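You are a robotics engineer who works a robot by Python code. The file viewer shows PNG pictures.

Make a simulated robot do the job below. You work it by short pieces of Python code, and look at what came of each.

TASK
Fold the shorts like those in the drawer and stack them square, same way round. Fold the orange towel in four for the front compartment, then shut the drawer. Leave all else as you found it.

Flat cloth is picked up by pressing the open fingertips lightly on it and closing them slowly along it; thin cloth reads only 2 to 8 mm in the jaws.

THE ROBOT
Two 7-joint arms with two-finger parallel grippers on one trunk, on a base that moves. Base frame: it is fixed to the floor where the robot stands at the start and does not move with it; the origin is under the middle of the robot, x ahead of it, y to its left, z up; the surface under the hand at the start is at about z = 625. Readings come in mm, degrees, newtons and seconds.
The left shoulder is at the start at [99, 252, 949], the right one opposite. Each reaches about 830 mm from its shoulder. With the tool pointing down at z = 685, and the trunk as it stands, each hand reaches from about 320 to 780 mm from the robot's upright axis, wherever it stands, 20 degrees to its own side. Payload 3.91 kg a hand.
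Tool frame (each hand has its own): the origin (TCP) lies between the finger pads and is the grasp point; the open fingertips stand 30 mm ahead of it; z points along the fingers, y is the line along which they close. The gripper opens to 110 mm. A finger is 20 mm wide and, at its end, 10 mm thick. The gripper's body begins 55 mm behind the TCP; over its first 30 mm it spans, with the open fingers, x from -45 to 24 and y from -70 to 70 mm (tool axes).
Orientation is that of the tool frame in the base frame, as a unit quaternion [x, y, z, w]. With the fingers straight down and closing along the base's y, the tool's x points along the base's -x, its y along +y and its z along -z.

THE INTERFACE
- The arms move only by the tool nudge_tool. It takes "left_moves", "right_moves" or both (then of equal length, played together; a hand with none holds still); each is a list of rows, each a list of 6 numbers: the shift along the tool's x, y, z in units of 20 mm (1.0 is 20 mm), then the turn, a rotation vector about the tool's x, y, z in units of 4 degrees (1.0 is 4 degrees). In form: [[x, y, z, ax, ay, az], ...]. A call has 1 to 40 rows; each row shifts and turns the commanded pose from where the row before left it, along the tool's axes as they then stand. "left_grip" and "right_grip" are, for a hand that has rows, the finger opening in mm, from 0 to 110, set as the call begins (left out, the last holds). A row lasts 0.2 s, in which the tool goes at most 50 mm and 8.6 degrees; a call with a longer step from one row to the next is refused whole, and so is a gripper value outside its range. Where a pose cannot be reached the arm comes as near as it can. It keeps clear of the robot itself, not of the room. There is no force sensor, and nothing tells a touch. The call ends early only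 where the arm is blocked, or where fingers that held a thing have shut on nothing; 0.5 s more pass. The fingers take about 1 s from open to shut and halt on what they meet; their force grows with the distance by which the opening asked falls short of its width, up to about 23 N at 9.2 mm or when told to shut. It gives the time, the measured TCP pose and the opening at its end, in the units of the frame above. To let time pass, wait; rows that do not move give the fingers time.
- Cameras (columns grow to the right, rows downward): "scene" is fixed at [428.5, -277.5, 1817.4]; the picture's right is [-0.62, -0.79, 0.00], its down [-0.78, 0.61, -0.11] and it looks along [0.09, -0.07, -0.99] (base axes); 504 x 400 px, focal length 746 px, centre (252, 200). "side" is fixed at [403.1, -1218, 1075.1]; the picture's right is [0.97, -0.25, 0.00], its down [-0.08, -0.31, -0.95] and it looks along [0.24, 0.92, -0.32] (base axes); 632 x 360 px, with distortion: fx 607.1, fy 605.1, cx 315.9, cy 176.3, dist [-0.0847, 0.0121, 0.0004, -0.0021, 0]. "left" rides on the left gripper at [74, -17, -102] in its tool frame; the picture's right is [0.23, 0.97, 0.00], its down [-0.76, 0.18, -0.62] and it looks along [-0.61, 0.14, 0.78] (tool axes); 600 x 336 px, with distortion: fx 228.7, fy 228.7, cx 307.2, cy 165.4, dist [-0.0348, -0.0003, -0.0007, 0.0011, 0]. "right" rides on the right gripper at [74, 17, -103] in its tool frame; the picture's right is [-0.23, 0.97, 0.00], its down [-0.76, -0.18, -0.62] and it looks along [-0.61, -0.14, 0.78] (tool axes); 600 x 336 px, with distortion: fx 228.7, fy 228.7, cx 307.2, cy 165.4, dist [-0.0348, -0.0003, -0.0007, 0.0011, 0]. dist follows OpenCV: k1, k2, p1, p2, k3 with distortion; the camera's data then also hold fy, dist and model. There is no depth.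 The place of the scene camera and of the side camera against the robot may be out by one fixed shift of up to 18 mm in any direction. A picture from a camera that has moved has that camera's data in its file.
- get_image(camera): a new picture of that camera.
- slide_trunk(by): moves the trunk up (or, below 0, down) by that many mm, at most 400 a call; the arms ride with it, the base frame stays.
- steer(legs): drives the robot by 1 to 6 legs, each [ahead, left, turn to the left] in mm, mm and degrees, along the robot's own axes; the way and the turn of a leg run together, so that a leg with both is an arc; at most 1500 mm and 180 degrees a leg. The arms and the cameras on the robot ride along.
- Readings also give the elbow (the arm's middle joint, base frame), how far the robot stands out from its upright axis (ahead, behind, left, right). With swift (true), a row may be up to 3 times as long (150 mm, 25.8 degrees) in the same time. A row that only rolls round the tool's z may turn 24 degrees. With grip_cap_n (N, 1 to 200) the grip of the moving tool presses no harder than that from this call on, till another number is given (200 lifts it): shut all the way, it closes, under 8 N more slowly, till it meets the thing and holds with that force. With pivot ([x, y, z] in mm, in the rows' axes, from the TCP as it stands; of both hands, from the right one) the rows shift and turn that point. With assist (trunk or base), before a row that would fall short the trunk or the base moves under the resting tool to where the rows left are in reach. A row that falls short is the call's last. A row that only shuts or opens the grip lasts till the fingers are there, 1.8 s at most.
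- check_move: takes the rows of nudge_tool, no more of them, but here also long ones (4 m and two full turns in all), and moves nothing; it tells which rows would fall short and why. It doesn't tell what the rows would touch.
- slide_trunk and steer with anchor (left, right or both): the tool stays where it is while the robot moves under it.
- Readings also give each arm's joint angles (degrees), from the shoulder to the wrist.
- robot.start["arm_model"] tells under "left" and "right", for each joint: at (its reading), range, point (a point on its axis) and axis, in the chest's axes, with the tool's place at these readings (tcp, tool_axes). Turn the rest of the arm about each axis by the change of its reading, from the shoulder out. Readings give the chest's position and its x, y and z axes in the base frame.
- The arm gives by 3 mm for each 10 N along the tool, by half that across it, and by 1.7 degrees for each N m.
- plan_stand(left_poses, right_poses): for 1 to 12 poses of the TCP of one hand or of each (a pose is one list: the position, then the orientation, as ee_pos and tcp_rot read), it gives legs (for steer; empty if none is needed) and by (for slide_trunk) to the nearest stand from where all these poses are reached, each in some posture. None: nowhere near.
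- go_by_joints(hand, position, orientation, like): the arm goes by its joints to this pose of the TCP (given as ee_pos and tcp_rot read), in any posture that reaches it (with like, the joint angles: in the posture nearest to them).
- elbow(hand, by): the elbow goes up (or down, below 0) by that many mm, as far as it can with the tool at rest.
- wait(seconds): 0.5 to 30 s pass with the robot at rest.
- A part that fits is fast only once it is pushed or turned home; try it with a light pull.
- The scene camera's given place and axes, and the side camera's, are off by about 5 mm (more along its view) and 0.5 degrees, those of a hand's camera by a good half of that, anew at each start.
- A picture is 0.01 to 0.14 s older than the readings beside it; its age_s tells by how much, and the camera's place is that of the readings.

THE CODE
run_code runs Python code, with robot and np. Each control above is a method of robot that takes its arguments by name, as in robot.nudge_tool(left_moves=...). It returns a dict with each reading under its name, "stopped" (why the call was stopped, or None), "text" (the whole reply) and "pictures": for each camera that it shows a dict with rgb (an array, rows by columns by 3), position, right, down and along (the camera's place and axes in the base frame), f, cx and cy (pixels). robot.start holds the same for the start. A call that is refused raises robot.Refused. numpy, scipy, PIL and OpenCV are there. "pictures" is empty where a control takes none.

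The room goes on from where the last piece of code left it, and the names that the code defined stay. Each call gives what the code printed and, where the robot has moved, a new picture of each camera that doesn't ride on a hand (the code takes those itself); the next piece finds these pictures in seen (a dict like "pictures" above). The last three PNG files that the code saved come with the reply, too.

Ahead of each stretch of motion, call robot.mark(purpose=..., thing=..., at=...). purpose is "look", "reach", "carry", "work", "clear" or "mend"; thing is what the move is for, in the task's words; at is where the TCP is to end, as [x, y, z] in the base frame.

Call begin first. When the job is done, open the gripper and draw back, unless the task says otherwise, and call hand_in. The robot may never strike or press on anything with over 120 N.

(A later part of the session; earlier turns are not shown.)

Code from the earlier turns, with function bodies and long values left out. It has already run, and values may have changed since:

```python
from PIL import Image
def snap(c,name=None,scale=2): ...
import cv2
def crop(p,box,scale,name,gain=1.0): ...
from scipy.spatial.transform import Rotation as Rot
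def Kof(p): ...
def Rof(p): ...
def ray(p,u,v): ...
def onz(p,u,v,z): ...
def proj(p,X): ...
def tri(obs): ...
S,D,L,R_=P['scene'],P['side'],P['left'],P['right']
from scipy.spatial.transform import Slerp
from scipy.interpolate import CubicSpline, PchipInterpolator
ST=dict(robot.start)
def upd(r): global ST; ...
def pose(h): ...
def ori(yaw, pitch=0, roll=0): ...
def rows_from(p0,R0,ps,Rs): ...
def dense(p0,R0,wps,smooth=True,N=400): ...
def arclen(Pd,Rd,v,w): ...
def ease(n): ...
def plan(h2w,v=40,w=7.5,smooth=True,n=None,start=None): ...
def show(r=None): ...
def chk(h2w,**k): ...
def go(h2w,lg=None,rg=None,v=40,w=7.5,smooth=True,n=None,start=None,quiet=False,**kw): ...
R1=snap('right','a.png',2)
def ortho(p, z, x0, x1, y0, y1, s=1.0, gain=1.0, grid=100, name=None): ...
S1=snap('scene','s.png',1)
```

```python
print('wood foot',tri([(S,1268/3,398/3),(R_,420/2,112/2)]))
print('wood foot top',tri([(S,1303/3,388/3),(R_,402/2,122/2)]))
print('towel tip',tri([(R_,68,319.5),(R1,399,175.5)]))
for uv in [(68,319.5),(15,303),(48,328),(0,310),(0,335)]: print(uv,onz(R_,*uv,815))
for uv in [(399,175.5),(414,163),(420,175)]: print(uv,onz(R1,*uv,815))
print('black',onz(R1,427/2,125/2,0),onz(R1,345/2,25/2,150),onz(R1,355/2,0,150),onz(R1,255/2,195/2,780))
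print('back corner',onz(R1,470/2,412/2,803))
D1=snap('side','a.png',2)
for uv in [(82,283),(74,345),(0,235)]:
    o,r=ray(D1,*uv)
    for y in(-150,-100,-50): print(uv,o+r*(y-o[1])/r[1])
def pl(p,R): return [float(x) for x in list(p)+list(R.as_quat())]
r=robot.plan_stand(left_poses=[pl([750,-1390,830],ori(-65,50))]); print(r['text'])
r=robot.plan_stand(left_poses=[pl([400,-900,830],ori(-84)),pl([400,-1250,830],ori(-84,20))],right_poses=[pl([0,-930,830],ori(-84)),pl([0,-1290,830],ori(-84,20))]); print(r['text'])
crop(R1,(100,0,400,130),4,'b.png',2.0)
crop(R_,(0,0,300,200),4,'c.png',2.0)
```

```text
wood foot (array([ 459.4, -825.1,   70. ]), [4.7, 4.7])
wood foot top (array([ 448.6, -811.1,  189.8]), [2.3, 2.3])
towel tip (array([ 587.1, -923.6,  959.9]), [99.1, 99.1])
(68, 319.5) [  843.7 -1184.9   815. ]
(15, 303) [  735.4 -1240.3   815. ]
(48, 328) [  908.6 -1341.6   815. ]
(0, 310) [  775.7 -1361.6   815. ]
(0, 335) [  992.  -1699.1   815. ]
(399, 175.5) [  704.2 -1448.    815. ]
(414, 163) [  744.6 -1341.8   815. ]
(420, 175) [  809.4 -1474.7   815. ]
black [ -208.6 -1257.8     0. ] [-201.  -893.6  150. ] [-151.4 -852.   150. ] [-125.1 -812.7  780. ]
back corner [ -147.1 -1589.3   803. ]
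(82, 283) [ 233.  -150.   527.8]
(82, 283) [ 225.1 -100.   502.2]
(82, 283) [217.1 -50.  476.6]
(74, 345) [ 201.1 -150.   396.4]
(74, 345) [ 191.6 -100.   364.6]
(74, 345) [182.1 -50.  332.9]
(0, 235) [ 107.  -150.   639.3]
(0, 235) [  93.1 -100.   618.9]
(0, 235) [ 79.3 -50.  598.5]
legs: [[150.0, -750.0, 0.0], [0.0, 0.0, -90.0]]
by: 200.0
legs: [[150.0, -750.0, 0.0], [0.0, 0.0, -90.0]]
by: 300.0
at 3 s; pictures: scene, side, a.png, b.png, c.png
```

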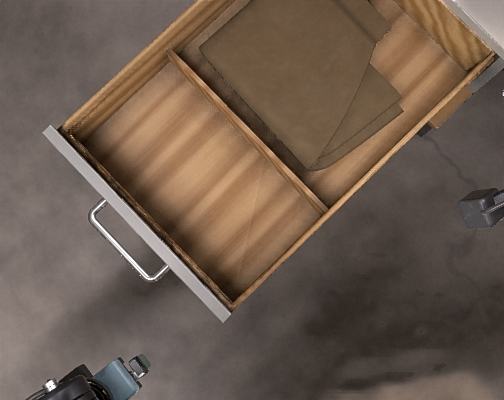

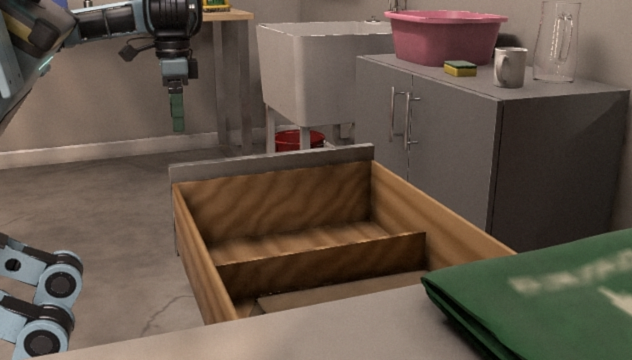

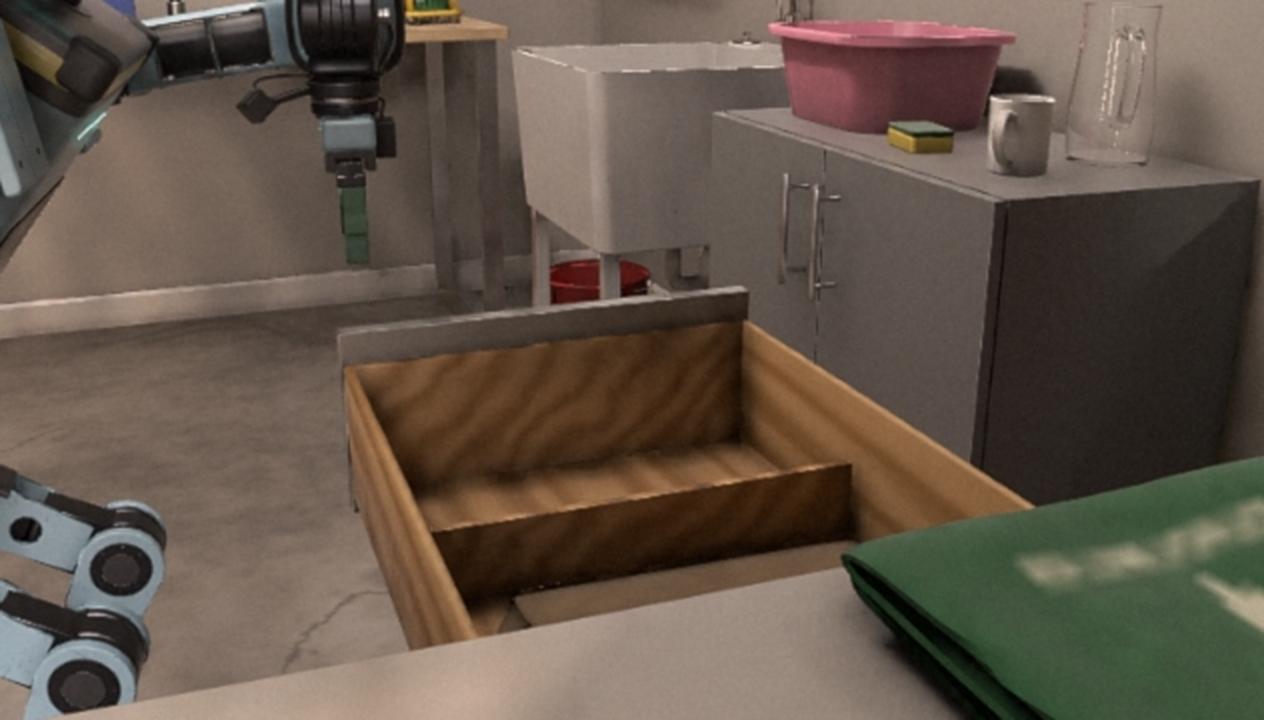

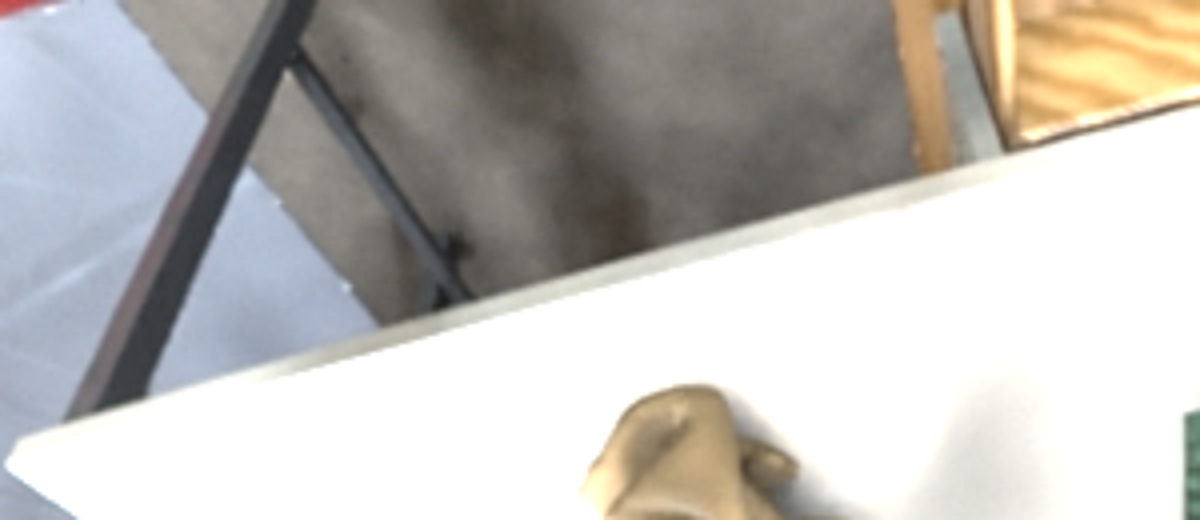

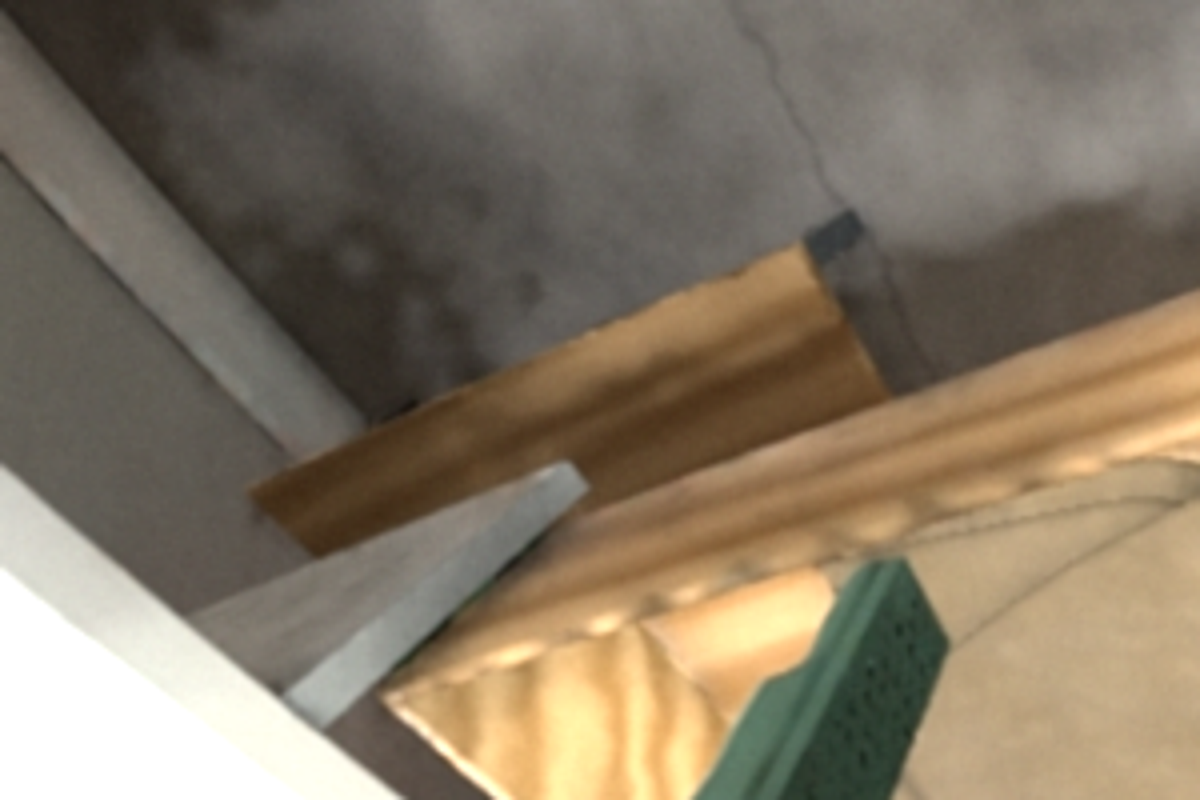

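```python
AM=robot.start['arm_model']
def fk_chest(h,q,allp=False):
    m=AM[h]; R=np.eye(3); t=np.zeros(3); pts=[];axs=[]
    for i in range(7):
        a=np.array(m['axis'][i]);a/=np.linalg.norm(a);c=np.array(m['point'][i])
        pts.append(R@c+t);axs.append(R@a)
        Ri=Rot.from_rotvec(a*np.radians(q[i]-m['at'][i])).as_matrix()
        t=t+R@(c-Ri@c); R=R@Ri
    p=R@np.array(m['tcp'])+t; Rt=R@np.array(m['tool_axes']).T
    return (p,Rt,np.array(pts),np.array(axs)) if allp else (p,Rt)
def chest(): return np.array(ST['chest position']),np.array(ST['chest axes']).T
cp,cR=chest()
for h in('left','right'):
    p,Rt=fk_chest(h,ST[h+'_joint angles']); print(cp+cR@p,ST[h+'_ee_pos'],np.round(cR@Rt,2).tolist())
robot.mark(purpose='reach',thing='shorts',at=[430,-33,1025])
r=upd(robot.slide_trunk(by=200)); print(r['text'])
```

```text
[428.8 -33.3 825.1] [428.8, -33.4, 825.1] [[-1.0, -0.0, -0.0], [-0.0, 1.0, 0.0], [0.0, 0.0, -1.0]]
[ 350.4 -560.  1200. ] [350.2, -560.1, 1200.1] [[-0.08, 1.0, 0.03], [0.92, 0.09, -0.37], [-0.37, -0.0, -0.93]]
time: 6.3
left_ee_pos: [429.0, -33.5, 1023.9]
left_tcp_rot: [-0.001, 1.0, 0.004, -0.001]
left_grip_width: 110.0
left_joint angles: [109.5, 5.6, -70.9, 96.6, 85.4, -109.4, 89.3]
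left_elbow: [395.0, 256.0, 1115.9]
right_ee_pos: [351.7, -561.1, 1398.6]
right_tcp_rot: [0.663, 0.724, -0.129, 0.138]
right_grip_width: 110.0
right_joint angles: [27.5, 143.9, 10.8, 66.6, -62.8, 110.6, -110.4]
right_elbow: [84.1, -442.9, 1418.1]
trunk travel left (down, up): [-408.0, 107.0]
robot x, y, heading: [-0.5, -0.9, 0.0]
stands out: [480.0, 290.0, 320.0, 590.0]
chest position: [44.2, -0.3, 1153.3]
chest axes: [[0.8984, 0.0001, -0.4392], [-0.0001, 1.0, 0.0001], [0.4392, -0.0001, 0.8984]]
at 6 s; pictures: scene, side
```

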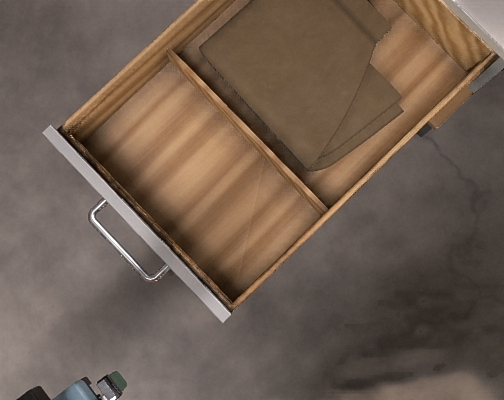

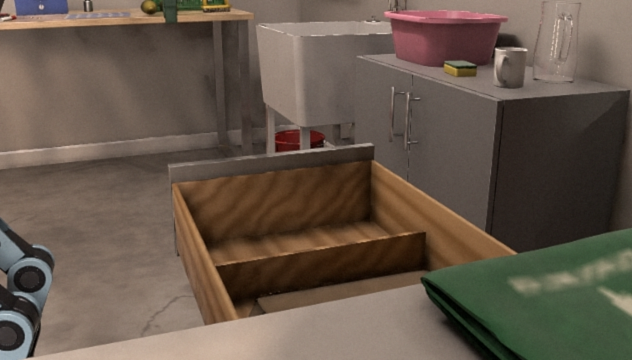

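```python
TH=5.8; O=np.array([200.,-795.,0]); eu=np.array([np.cos(np.radians(TH)),np.sin(np.radians(TH)),0]); ew=np.array([eu[1],-eu[0],0]); ZT=803.
def T(u,w,h=0): return O+eu*u+ew*w+np.array([0,0,ZT+h])
def UW(p): p=np.array(p,float); return np.array([(p-O)@eu,(p-O)@ew,p[2]-ZT])
YW=TH-90
def TO(yaw=0,pitch=0,roll=0): return ori(YW+yaw,pitch,roll)
def legs_to(u,w,yaw):
    x,y,hd=ST['robot x, y, heading']; t=T(u,w); d=t[:2]-np.array([x,y]); H=YW+yaw
    c,s=np.cos(np.radians(H)),np.sin(np.radians(H))
    return H-hd,[float(c*d[0]+s*d[1]),float(-s*d[0]+c*d[1])]
print(legs_to(-20,-300,0))
a={'left':[([430,170,1100],ori(-20,12))],'right':[([430,-170,1100],ori(20,12))]}
chk(a)
```

```text
(-84.2, [510.2965584661215, 99.22477652719436])
16 rows: every row is in reach
at 6 s; pictures: scene, side
```

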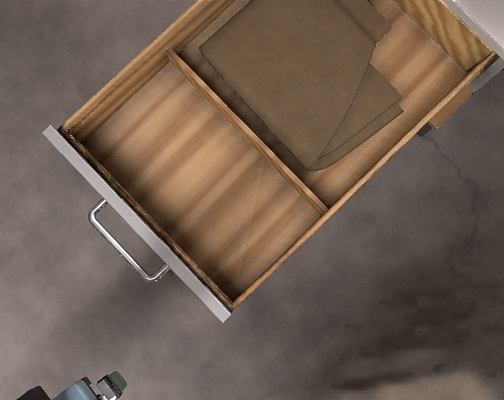

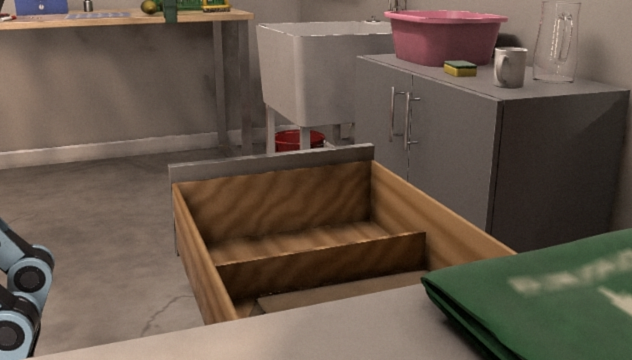

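```python
robot.mark(purpose='reach',thing='shorts',at=[float(x) for x in T(-190,130,297)])
go({'left':[([430,170,1100],ori(-25,12))],'right':[([430,-170,1100],ori(25,12))]})
dt,(a_,l_)=legs_to(-20,-300,0)
r=upd(robot.steer(legs=[[0,0,dt],[a_,l_,0]])); print(r['text'])
L2=snap('left','l.png');R2=snap('right','r.png')
```

```text
left [ 430.6  170.7 1099.1] z [0.18, -0.1, -0.98] y [0.42, 0.91, -0.01] grip 110.0 q [122.8, 45.3, -71.2, 121.1, 97.5, -99.9, 52.1] elb [313.0, 468.9, 1184.0]
right [ 429.7 -169.5 1100.5] z [0.19, 0.09, -0.98] y [-0.42, 0.91, -0.0] grip 110.0 q [-12.2, 139.7, 55.9, 121.3, -63.8, 66.6, -137.5] elb [242.2, -448.0, 1346.0]
t 10.2 base [-0.6, -0.9, 0.0] trunk [-408.0, 107.0] out [470.0, 290.0, 540.0, 530.0] stopped None
time: 17.1
left_ee_pos: [368.1, -899.1, 1099.6]
left_tcp_rot: [0.809, 0.578, -0.09, 0.059]
left_grip_width: 110.0
left_joint angles: [122.9, 45.4, -71.0, 121.4, 97.3, -99.8, 52.2]
left_elbow: [652.0, -750.0, 1184.0]
right_ee_pos: [29.5, -934.5, 1100.3]
right_tcp_rot: [0.49, 0.865, -0.053, 0.091]
right_grip_width: 110.0
right_joint angles: [-12.1, 139.7, 55.8, 121.3, -63.9, 66.5, -137.5]
right_elbow: [-267.0, -777.0, 1346.0]
trunk travel left (down, up): [-407.0, 107.0]
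robot x, y, heading: [153.7, -486.4, -84.0]
stands out: [470.0, 290.0, 540.0, 530.0]
chest position: [157.4, -532.8, 1153.3]
chest axes: [[0.0946, -0.8933, -0.4394], [0.9944, 0.1053, -0.0001], [0.0463, -0.437, 0.8983]]
at 17 s; pictures: scene, side, l.png, r.png
```

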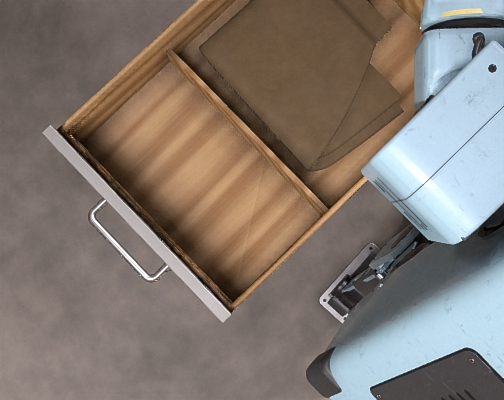

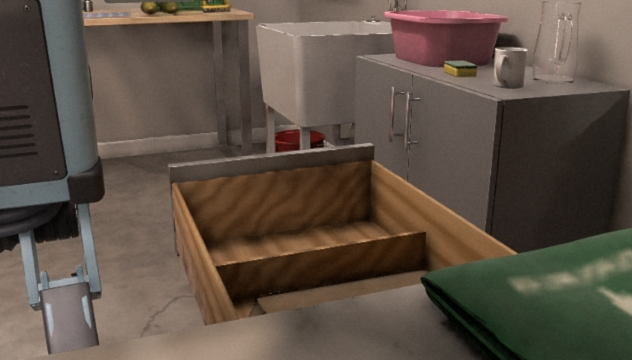

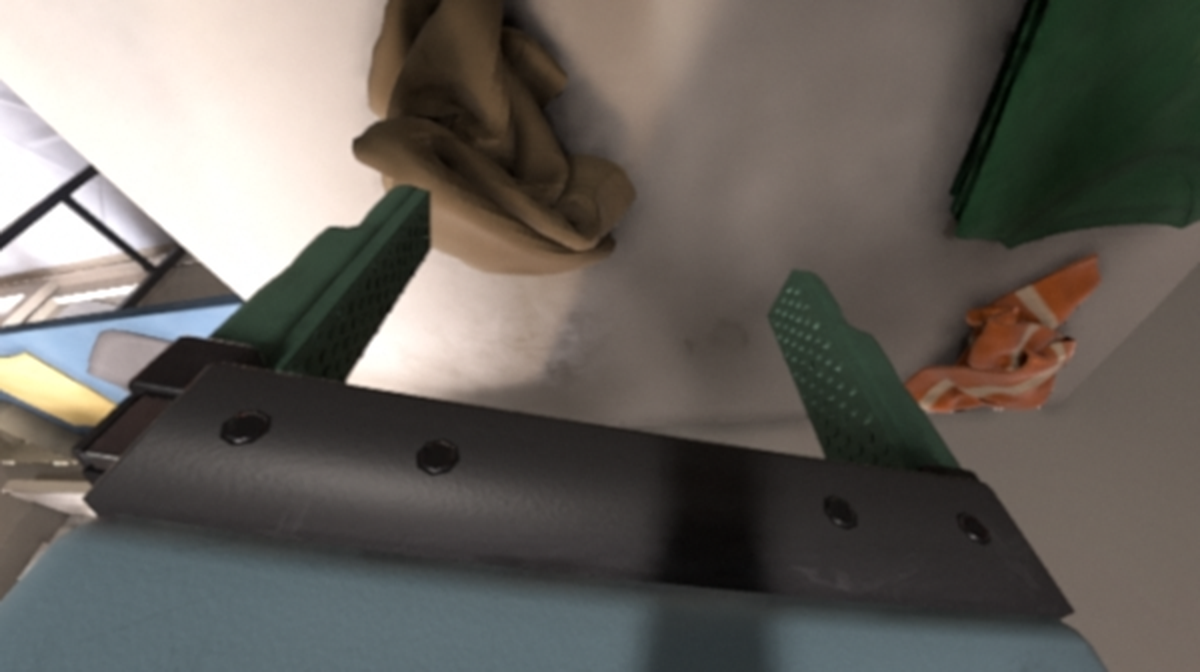

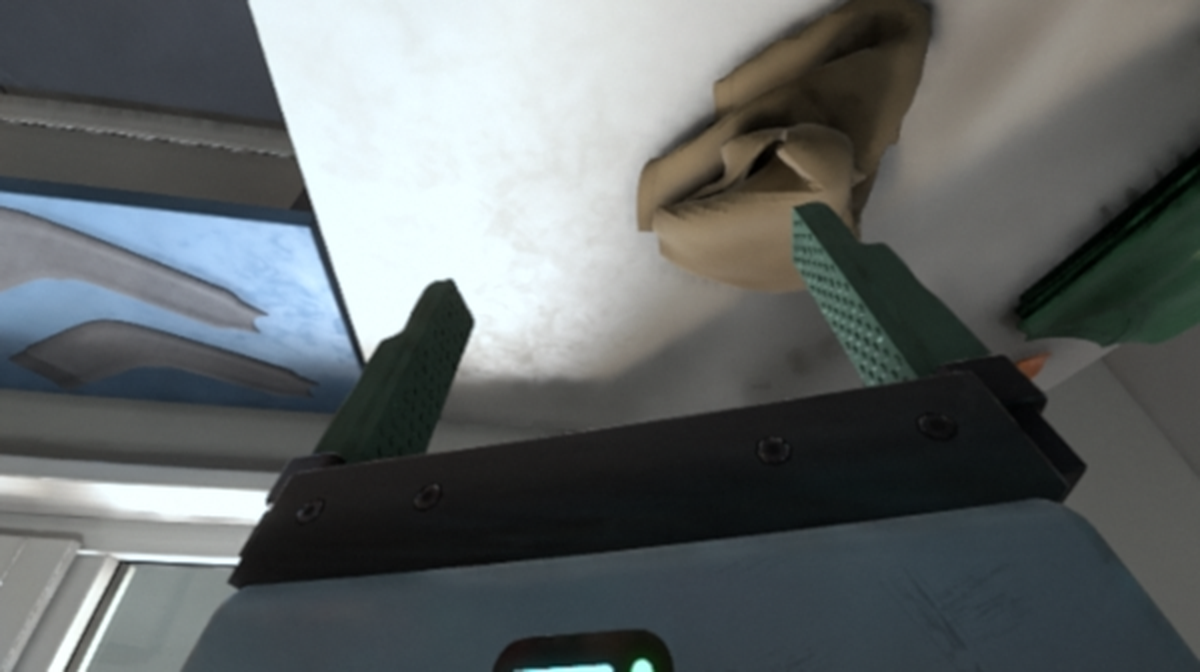

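```python
def warp(p,Pw,shape):
    Xc=(Pw-np.array(p['position']))@Rof(p).T; K,d=Kof(p)
    x=Xc[:,0]/Xc[:,2];y=Xc[:,1]/Xc[:,2];r2=x*x+y*y;k=1+d[0]*r2+d[1]*r2*r2
    xd=x*k+2*d[2]*x*y+d[3]*(r2+2*x*x); yd=y*k+d[2]*(r2+2*y*y)+2*d[3]*x*y
    u=K[0,0]*xd+K[0,2];v=K[1,1]*yd+K[1,2]; bad=(Xc[:,2]<=1)|(r2>4.5); u[bad]=-50;v[bad]=-50
    return cv2.remap(p['rgb'],u.reshape(shape).astype(np.float32),v.reshape(shape).astype(np.float32),cv2.INTER_CUBIC)
def tone(im,gain=1.0,gam=1.0): return (255*np.clip(im.astype(float)*gain/255,0,1)**gam).astype(np.uint8)
def top(p,h=0,u0=-450,u1=750,w0=-100,w1=780,s=1.0,gain=1.0,gam=1.0,grid=100,name=None,marks=()):
    W=int((u1-u0)*s);H=int((w1-w0)*s)
    U,Wv=np.meshgrid(u1-(np.arange(W)+.5)/s,w1-(np.arange(H)+.5)/s)
    Pw=O+U.reshape(-1,1)*eu+Wv.reshape(-1,1)*ew+np.array([0,0,ZT+h])
    im=tone(warp(p,Pw,(H,W)),gain,gam)
    if grid:
        ov=im.copy(); gu=range(int(np.ceil(u0/grid))*grid,int(u1)+1,grid); gw=range(int(np.ceil(w0/grid))*grid,int(w1)+1,grid)
        for g in gu: c=int((u1-g)*s); cv2.line(ov,(c,0),(c,H),(0,255,255),1)
        for g in gw: c=int((w1-g)*s); cv2.line(ov,(0,c),(W,c),(0,255,255),1)
        im=cv2.addWeighted(im,.75,ov,.25,0)
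        for g in gu: cv2.putText(im,str(g),(int((u1-g)*s)+2,12),0,.42,(255,0,255),1,cv2.LINE_AA)
        for g in gw: cv2.putText(im,str(g),(2,int((w1-g)*s)-2),0,.42,(255,0,255),1,cv2.LINE_AA)
    for m in marks: cv2.circle(im,(int((u1-m[0])*s),int((w1-m[1])*s)),4,(255,0,0),1,cv2.LINE_AA)
    if name: Image.fromarray(im).save(name)
    return im
def view(p,target,fov=50,size=700,gain=1.0,gam=.7,name=None,up=(0,0,1),aspect=1.0):
    # upright pinhole view from the same camera centre; returns a camera dict usable with ray/tri
    o=np.array(p['position'],float); a=np.array(target,float)-o; a/=np.linalg.norm(a)
    r=np.cross(a,up); r/=np.linalg.norm(r); d=np.cross(a,r); f=size/2/np.tan(np.radians(fov/2)); W=int(size*aspect)
    X,Y=np.meshgrid((np.arange(W)-W/2)/f,(np.arange(size)-size/2)/f)
    im=tone(warp(p,o+100*(a+X.reshape(-1,1)*r+Y.reshape(-1,1)*d),(size,W)),gain,gam)
    if name: Image.fromarray(im).save(name)
    return dict(rgb=im,position=o,right=r,down=d,along=a,f=f,cx=W/2,cy=size/2)
def side_by(ims,name):
    H=max(i.shape[0] for i in ims)
    Image.fromarray(np.hstack([np.pad(i,((0,H-i.shape[0]),(0,0),(0,0))) for i in ims])).save(name)
top(L2,0,name='a.png',gam=.8); top(R2,0,name='b.png',gam=.8)
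va=view(L2,T(10,210,40),55,750,1.3,up=ew); vb=view(R2,T(10,210,40),55,750,1.2,up=ew); side_by([va['rgb'],vb['rgb']],'c.png')
```

```text
at 17 s; pictures: a.png, b.png, c.png
```

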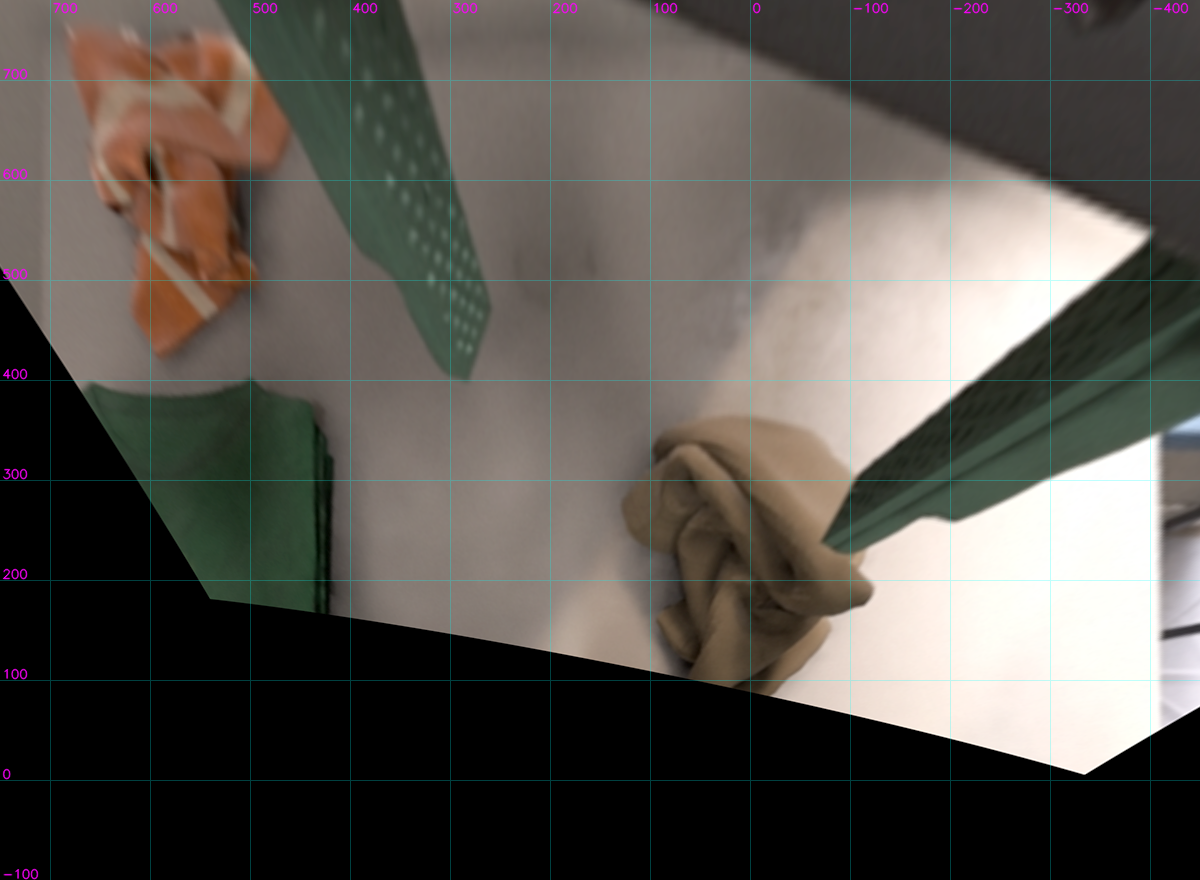

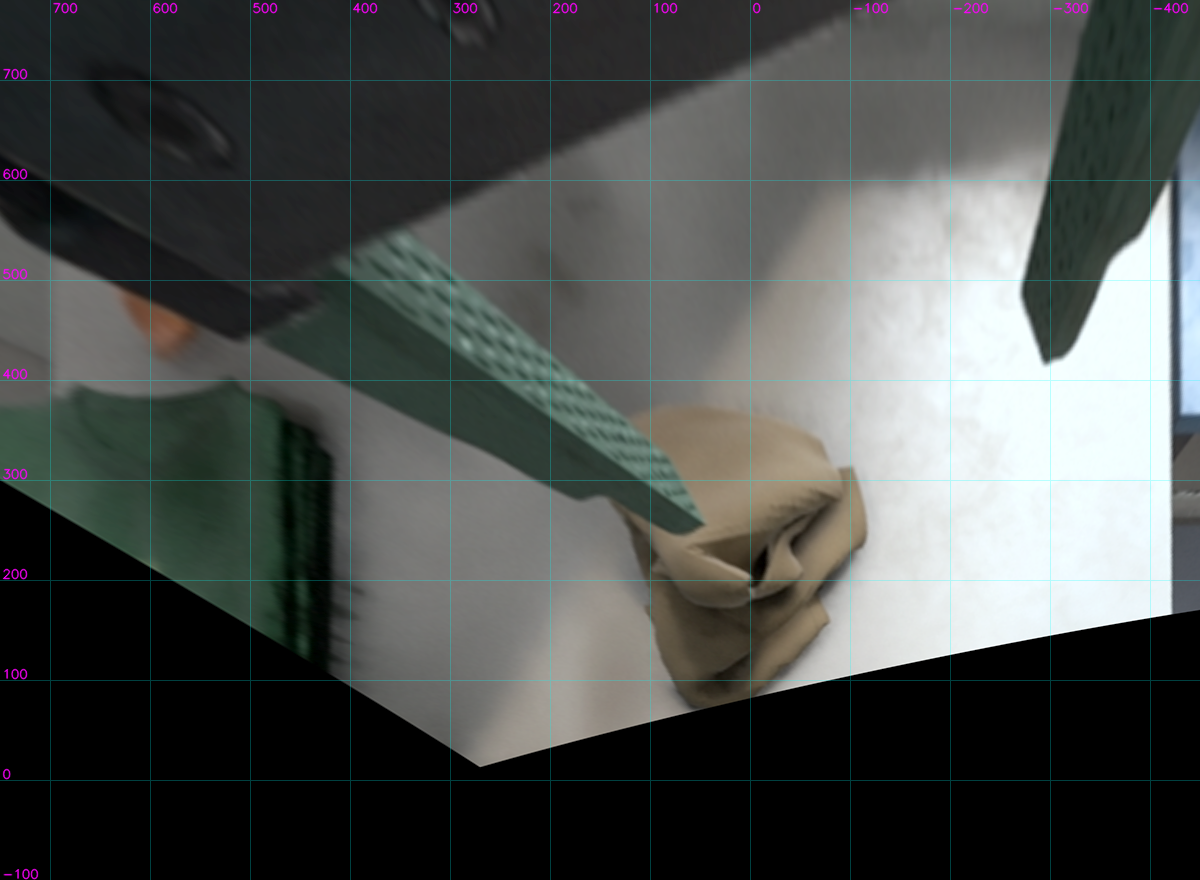

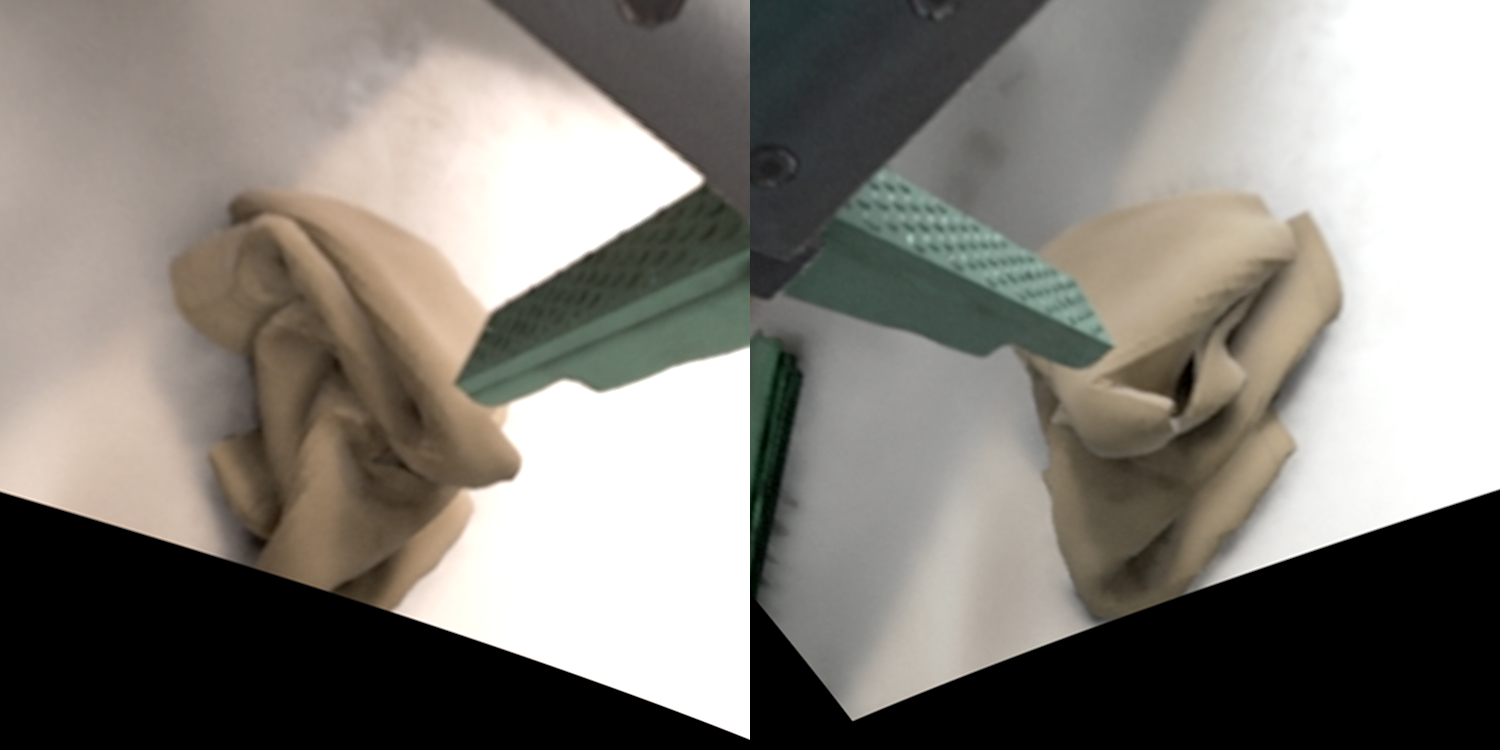

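```python
def epi(pa,u,v,pb,im=None,hs=(0,20,40,60,80,100,120,140)):
    return [(h,np.round(proj(pb,onz(pa,u,v,ZT+h))[0]).tolist()) for h in hs]
print(epi(va,520,465,vb))
print(epi(vb,1172-750,405,va))
print(epi(vb,1296-750,445,va))
print(UW(tri([(va,472,505),(vb,1296-750,445)])[0]))
v1=view(R1,T(10,210,40),35,750,1.3,up=ew)
def clahe(im,c=3):
    l=cv2.cvtColor(im,cv2.COLOR_RGB2LAB); l[...,0]=cv2.createCLAHE(c,(4,4)).apply(l[...,0]); return cv2.cvtColor(l,cv2.COLOR_LAB2RGB)
side_by([clahe(v1['rgb']),clahe(view(R2,T(-20,210,60),36,750,1.2,up=ew)['rgb'])],'a.png')
side_by([clahe(view(L2,T(10,210,40),40,900,1.5,up=ew)['rgb'])],'b.png')
```

```text
[(0, [615.0, 387.0]), (20, [577.0, 395.0]), (40, [536.0, 403.0]), (60, [494.0, 413.0]), (80, [448.0, 422.0]), (100, [400.0, 433.0]), (120, [349.0, 443.0]), (140, [294.0, 455.0])]
[(0, [362.0, 415.0]), (20, [392.0, 421.0]), (40, [424.0, 427.0]), (60, [459.0, 433.0]), (80, [496.0, 440.0]), (100, [537.0, 447.0]), (120, [581.0, 455.0]), (140, [629.0, 464.0])]
[(0, [471.0, 495.0]), (20, [498.0, 498.0]), (40, [527.0, 503.0]), (60, [559.0, 507.0]), (80, [593.0, 512.0]), (100, [630.0, 517.0]), (120, [670.0, 523.0]), (140, [714.0, 529.0])]
[-80.5 156.2   0.9]
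at 17 s; pictures: a.png, b.png
```

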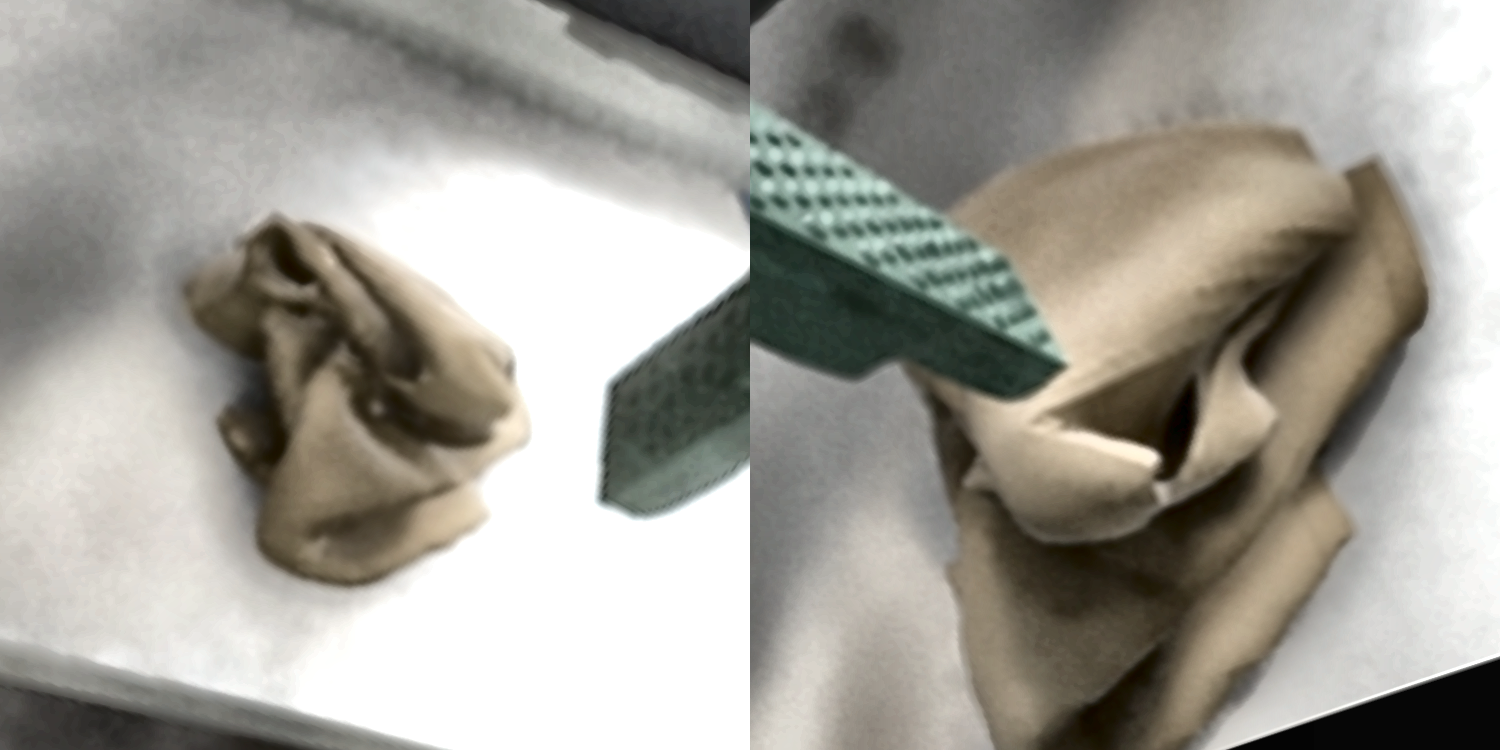

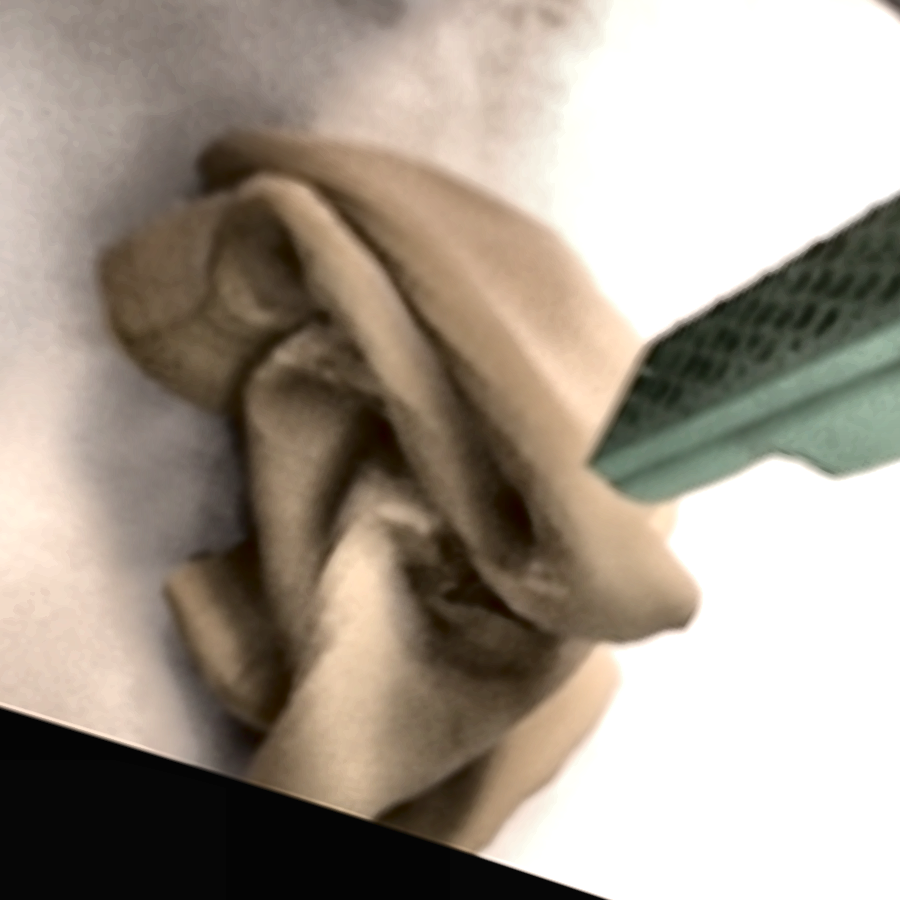

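```python
print(UW(onz(va,520,465,ZT+90)),UW(onz(va,430,470,ZT+90)),UW(onz(va,350,260,ZT+70)))
def cur(h):
    p,R=pose(h); return UW(p)
def mk(purpose,thing,p): robot.mark(purpose=purpose,thing=thing,at=[float(x) for x in p])
a={'right':[(T(-50,150,175),TO(38,12))],'left':[(T(260,130,330),TO(-60,20))]}
chk(a)
mk('reach','shorts',T(-35,175,72))
go(a,rg=70)
L3=snap('left','l.png');R3=snap('right','r.png')
va=view(L3,T(10,210,40),55,750,1.3,up=ew); vb=view(R3,T(0,200,60),70,750,1.2,up=ew); side_by([va['rgb'],vb['rgb']],'c.png')
```

```text
[-50.6 149.   90. ] [  4.9 138.2  90. ] [ 40.9 262.8  70. ]
6 rows: right hand would fall short: row 4, 5, 6 (row 4: joint 2 at its end (1 is at the shoulder); short by 14.0 mm and 1.0 degrees; another posture of the arm reaches the last pose; with assist the robot looks for a place from which the rows are in reach)
left [ 441.8 -897.8 1123.4] z [-0.22, -0.21, -0.95] y [0.72, -0.69, -0.01] grip 110.0 q [119.7, 59.4, -63.9, 119.0, 103.3, -96.8, 12.8] elb [700.9, -685.1, 1170.0]
right [ 114.5 -944.4 1023. ] z [0.13, -0.17, -0.98] y [0.78, 0.63, -0.0] grip 70.0 q [-54.9, 146.6, 91.3, 116.9, -90.0, 84.5, -128.7] elb [-218.1, -883.0, 1191.9]
t 18.9 base [153.8, -486.5, -84.0] trunk [-407.0, 107.0] out [500.0, 290.0, 600.0, 470.0] stopped None
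at 19 s; pictures: scene, side, l.png, r.png, c.png
```

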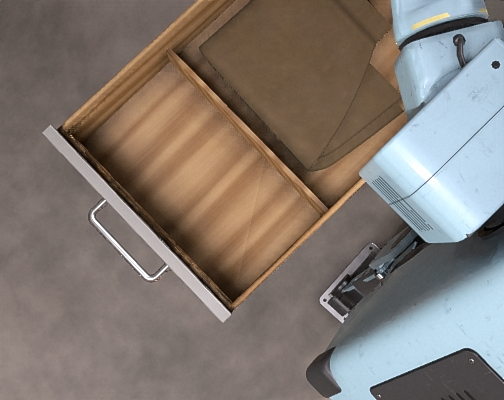

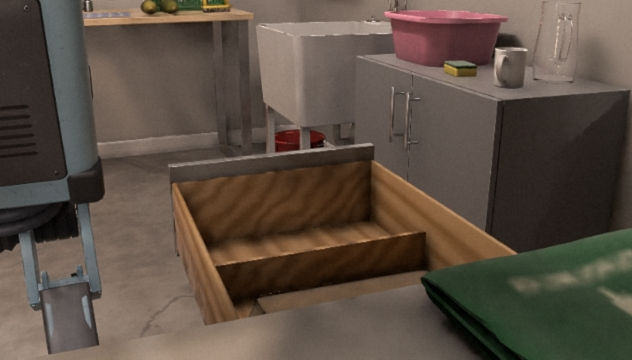

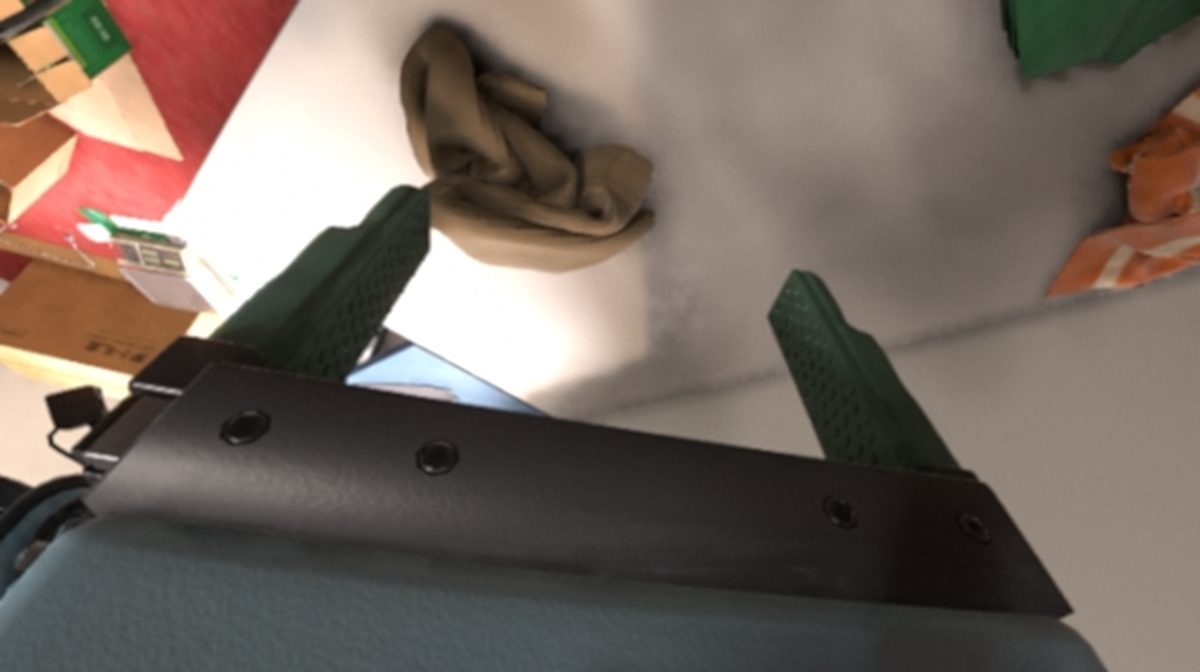

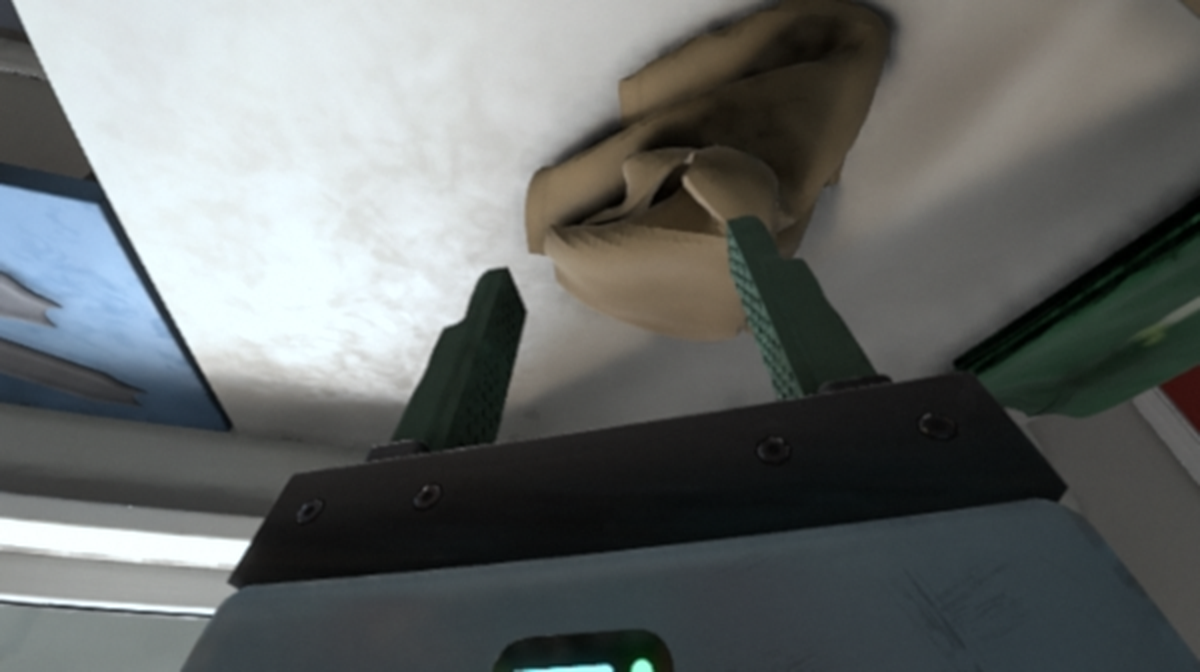

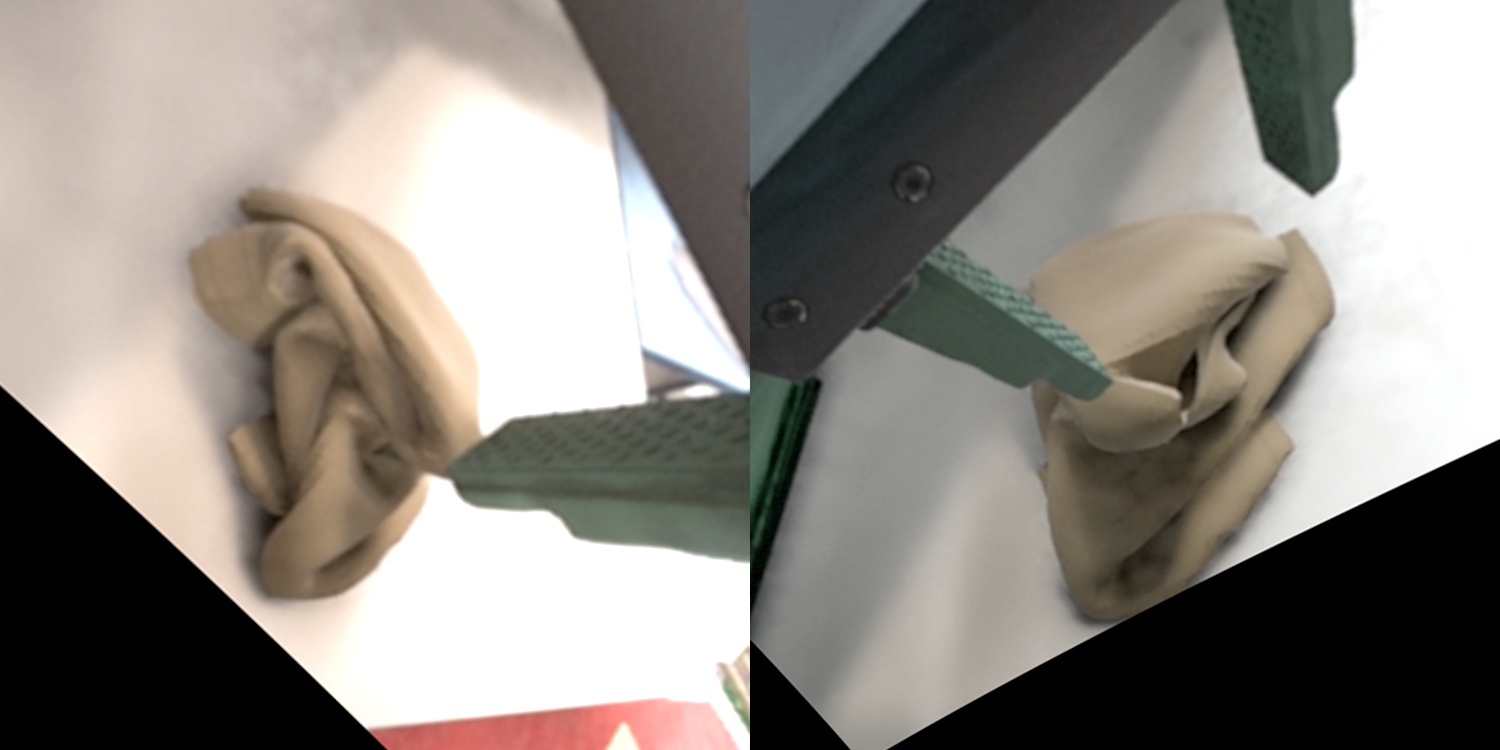

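```python
from scipy.optimize import least_squares
RNG=np.array(AM['left']['range'])
def ik(h,p,R,q0,ch=None,wq=0.02):
    cp,cR=ch or chest(); pt=cR.T@(np.array(p)-cp); Rt=cR.T@R.as_matrix(); q0=np.clip(np.array(q0,float),RNG[:,0]+3,RNG[:,1]-3)
    def f(q):
        a,B=fk_chest(h,q); return np.concatenate([a-pt,200*Rot.from_matrix(B@Rt.T).as_rotvec(),wq*(q-q0)])
    s=least_squares(f,q0,bounds=(RNG[:,0]+2,RNG[:,1]-2)); e=f(s.x)
    el=cp+cR@fk_chest(h,s.x,True)[2][3]
    return s.x,float(np.linalg.norm(e[:6])),el
QN=[110,35,-70,110,90,-85,50]
for p,R in [(T(-50,150,175),TO(38,12)),(T(-35,175,72),TO(38,12)),(T(-35,220,620),TO(38,80))]:
    q,e,el=ik('right',p,R,QN); print(q,e,UW(el))
print(UW(tri([(view(R2,T(10,210,40),55,750,up=ew),422,405),(vb,1180-750,395)])[0]))
print(UW(tri([(view(L2,T(10,210,40),55,750,up=ew),520,465),(vb,1180-750,400)])[0]))
def go(h2w,lg=None,rg=None,v=40,w=7.5,smooth=True,n=None,start=None,quiet=False,force=False,**kw):
    a=plan(h2w,v=v,w=w,smooth=smooth,n=n,start=start)
    N=len(a[list(h2w)[0]+'_moves'])
    if not force:
        c=robot.check_move(**{k:x[:40] for k,x in a.items()})
        if 'every row is in reach' not in c['text'] or 'short' in c['text']: raise RuntimeError(c['text'])
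    if lg is not None:a['left_grip']=lg
    if rg is not None:a['right_grip']=rg
    for i in range(0,N,40):
        b={k:(x[i:i+40] if k.endswith('moves') else x) for k,x in a.items()}
        r=upd(robot.nudge_tool(**b,**kw))
        if r['stopped']: print('STOPPED',r['text']); break
    if not quiet: show()
    return r
def show(r=None):
    for h in('left','right'):
        p,R=pose(h); z=R.apply([0,0,1]);y=R.apply([0,1,0]); f=lambda v:np.round([v@eu,v@ew,v[2]],2).tolist()
        print(h,'uwh',UW(p),'z',f(z),'y',f(y),'grip',ST[h+'_grip_width'],'q',np.round(ST[h+'_joint angles']).tolist(),'elb',UW(ST[h+'_elbow']))
    b=ST['robot x, y, heading']; print('t',ST['time'],'base',UW([b[0],b[1],ZT])[:2],round(b[2]-YW,1),'trunk',ST['trunk travel left (down, up)'],'stopped',ST['stopped'])
def grip(h,g,n=1,**kw):
    hs=[h] if isinstance(h,str) else h; a={}
    for x in hs: a[x+'_moves']=[[0]*6]*n; a[x+'_grip']=g
    r=upd(robot.nudge_tool(**a,**kw)); print('grip',[ST[x+'_grip_width'] for x in hs],r['stopped']); return r
```

```text
[111.   24.2 -81.1 110.6  79.2 -89.9  47.6] 0.0020669058914897136 [-375.7   68.7  319. ]
[102.3  21.  -88.  101.8  68.6 -80.9  43.5] 0.0033016961500265474 [-357.7   66.2  266.4]
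[135.8  26.1 -56.9  99.1  63.3 -65.8  43.4] 0.003523500574026547 [-390.4   39.9  462.3]
[-45.8 164.4  85.2]
[-49.2 152.8  94.3]
at 19 s; pictures: none, as the robot has not moved
```

```python
def gj(h,p,R,like):
    r=upd(robot.go_by_joints(hand=h,position=[float(x) for x in p],orientation=[float(x) for x in R.as_quat()],like=[float(x) for x in like])); show(); return r
mk('reach','shorts',T(-35,172,72))
q,e,el=ik('right',T(-55,148,195),TO(38,12),QN)
r=gj('right',T(-55,148,195),TO(38,12),q)
R3=snap('right','r.png')
```

```text
Traceback (most recent call last):
  File "code15", line 6, in <module>
    r=gj('right',T(-55,148,195),TO(38,12),q)
  File "code15", line 3, in gj
    r=upd(robot.go_by_joints(hand=h,position=[float(x) for x in p],orientation=[float(x) for x in R.as_quat()],like=[float(x) for x in like])); show(); return r
          ~~~~~~~~~~~~~~~~~~^^^^^^^^^^^^^^^^^^^^^^^^^^^^^^^^^^^^^^^^^^^^^^^^^^^^^^^^^^^^^^^^^^^^^^^^^^^^^^^^^^^^^^^^^^^^^^^^^^^^^^^^^^^^^^^^^
Refused: it found no way there; nothing moved
at 19 s; pictures: scene, side
```

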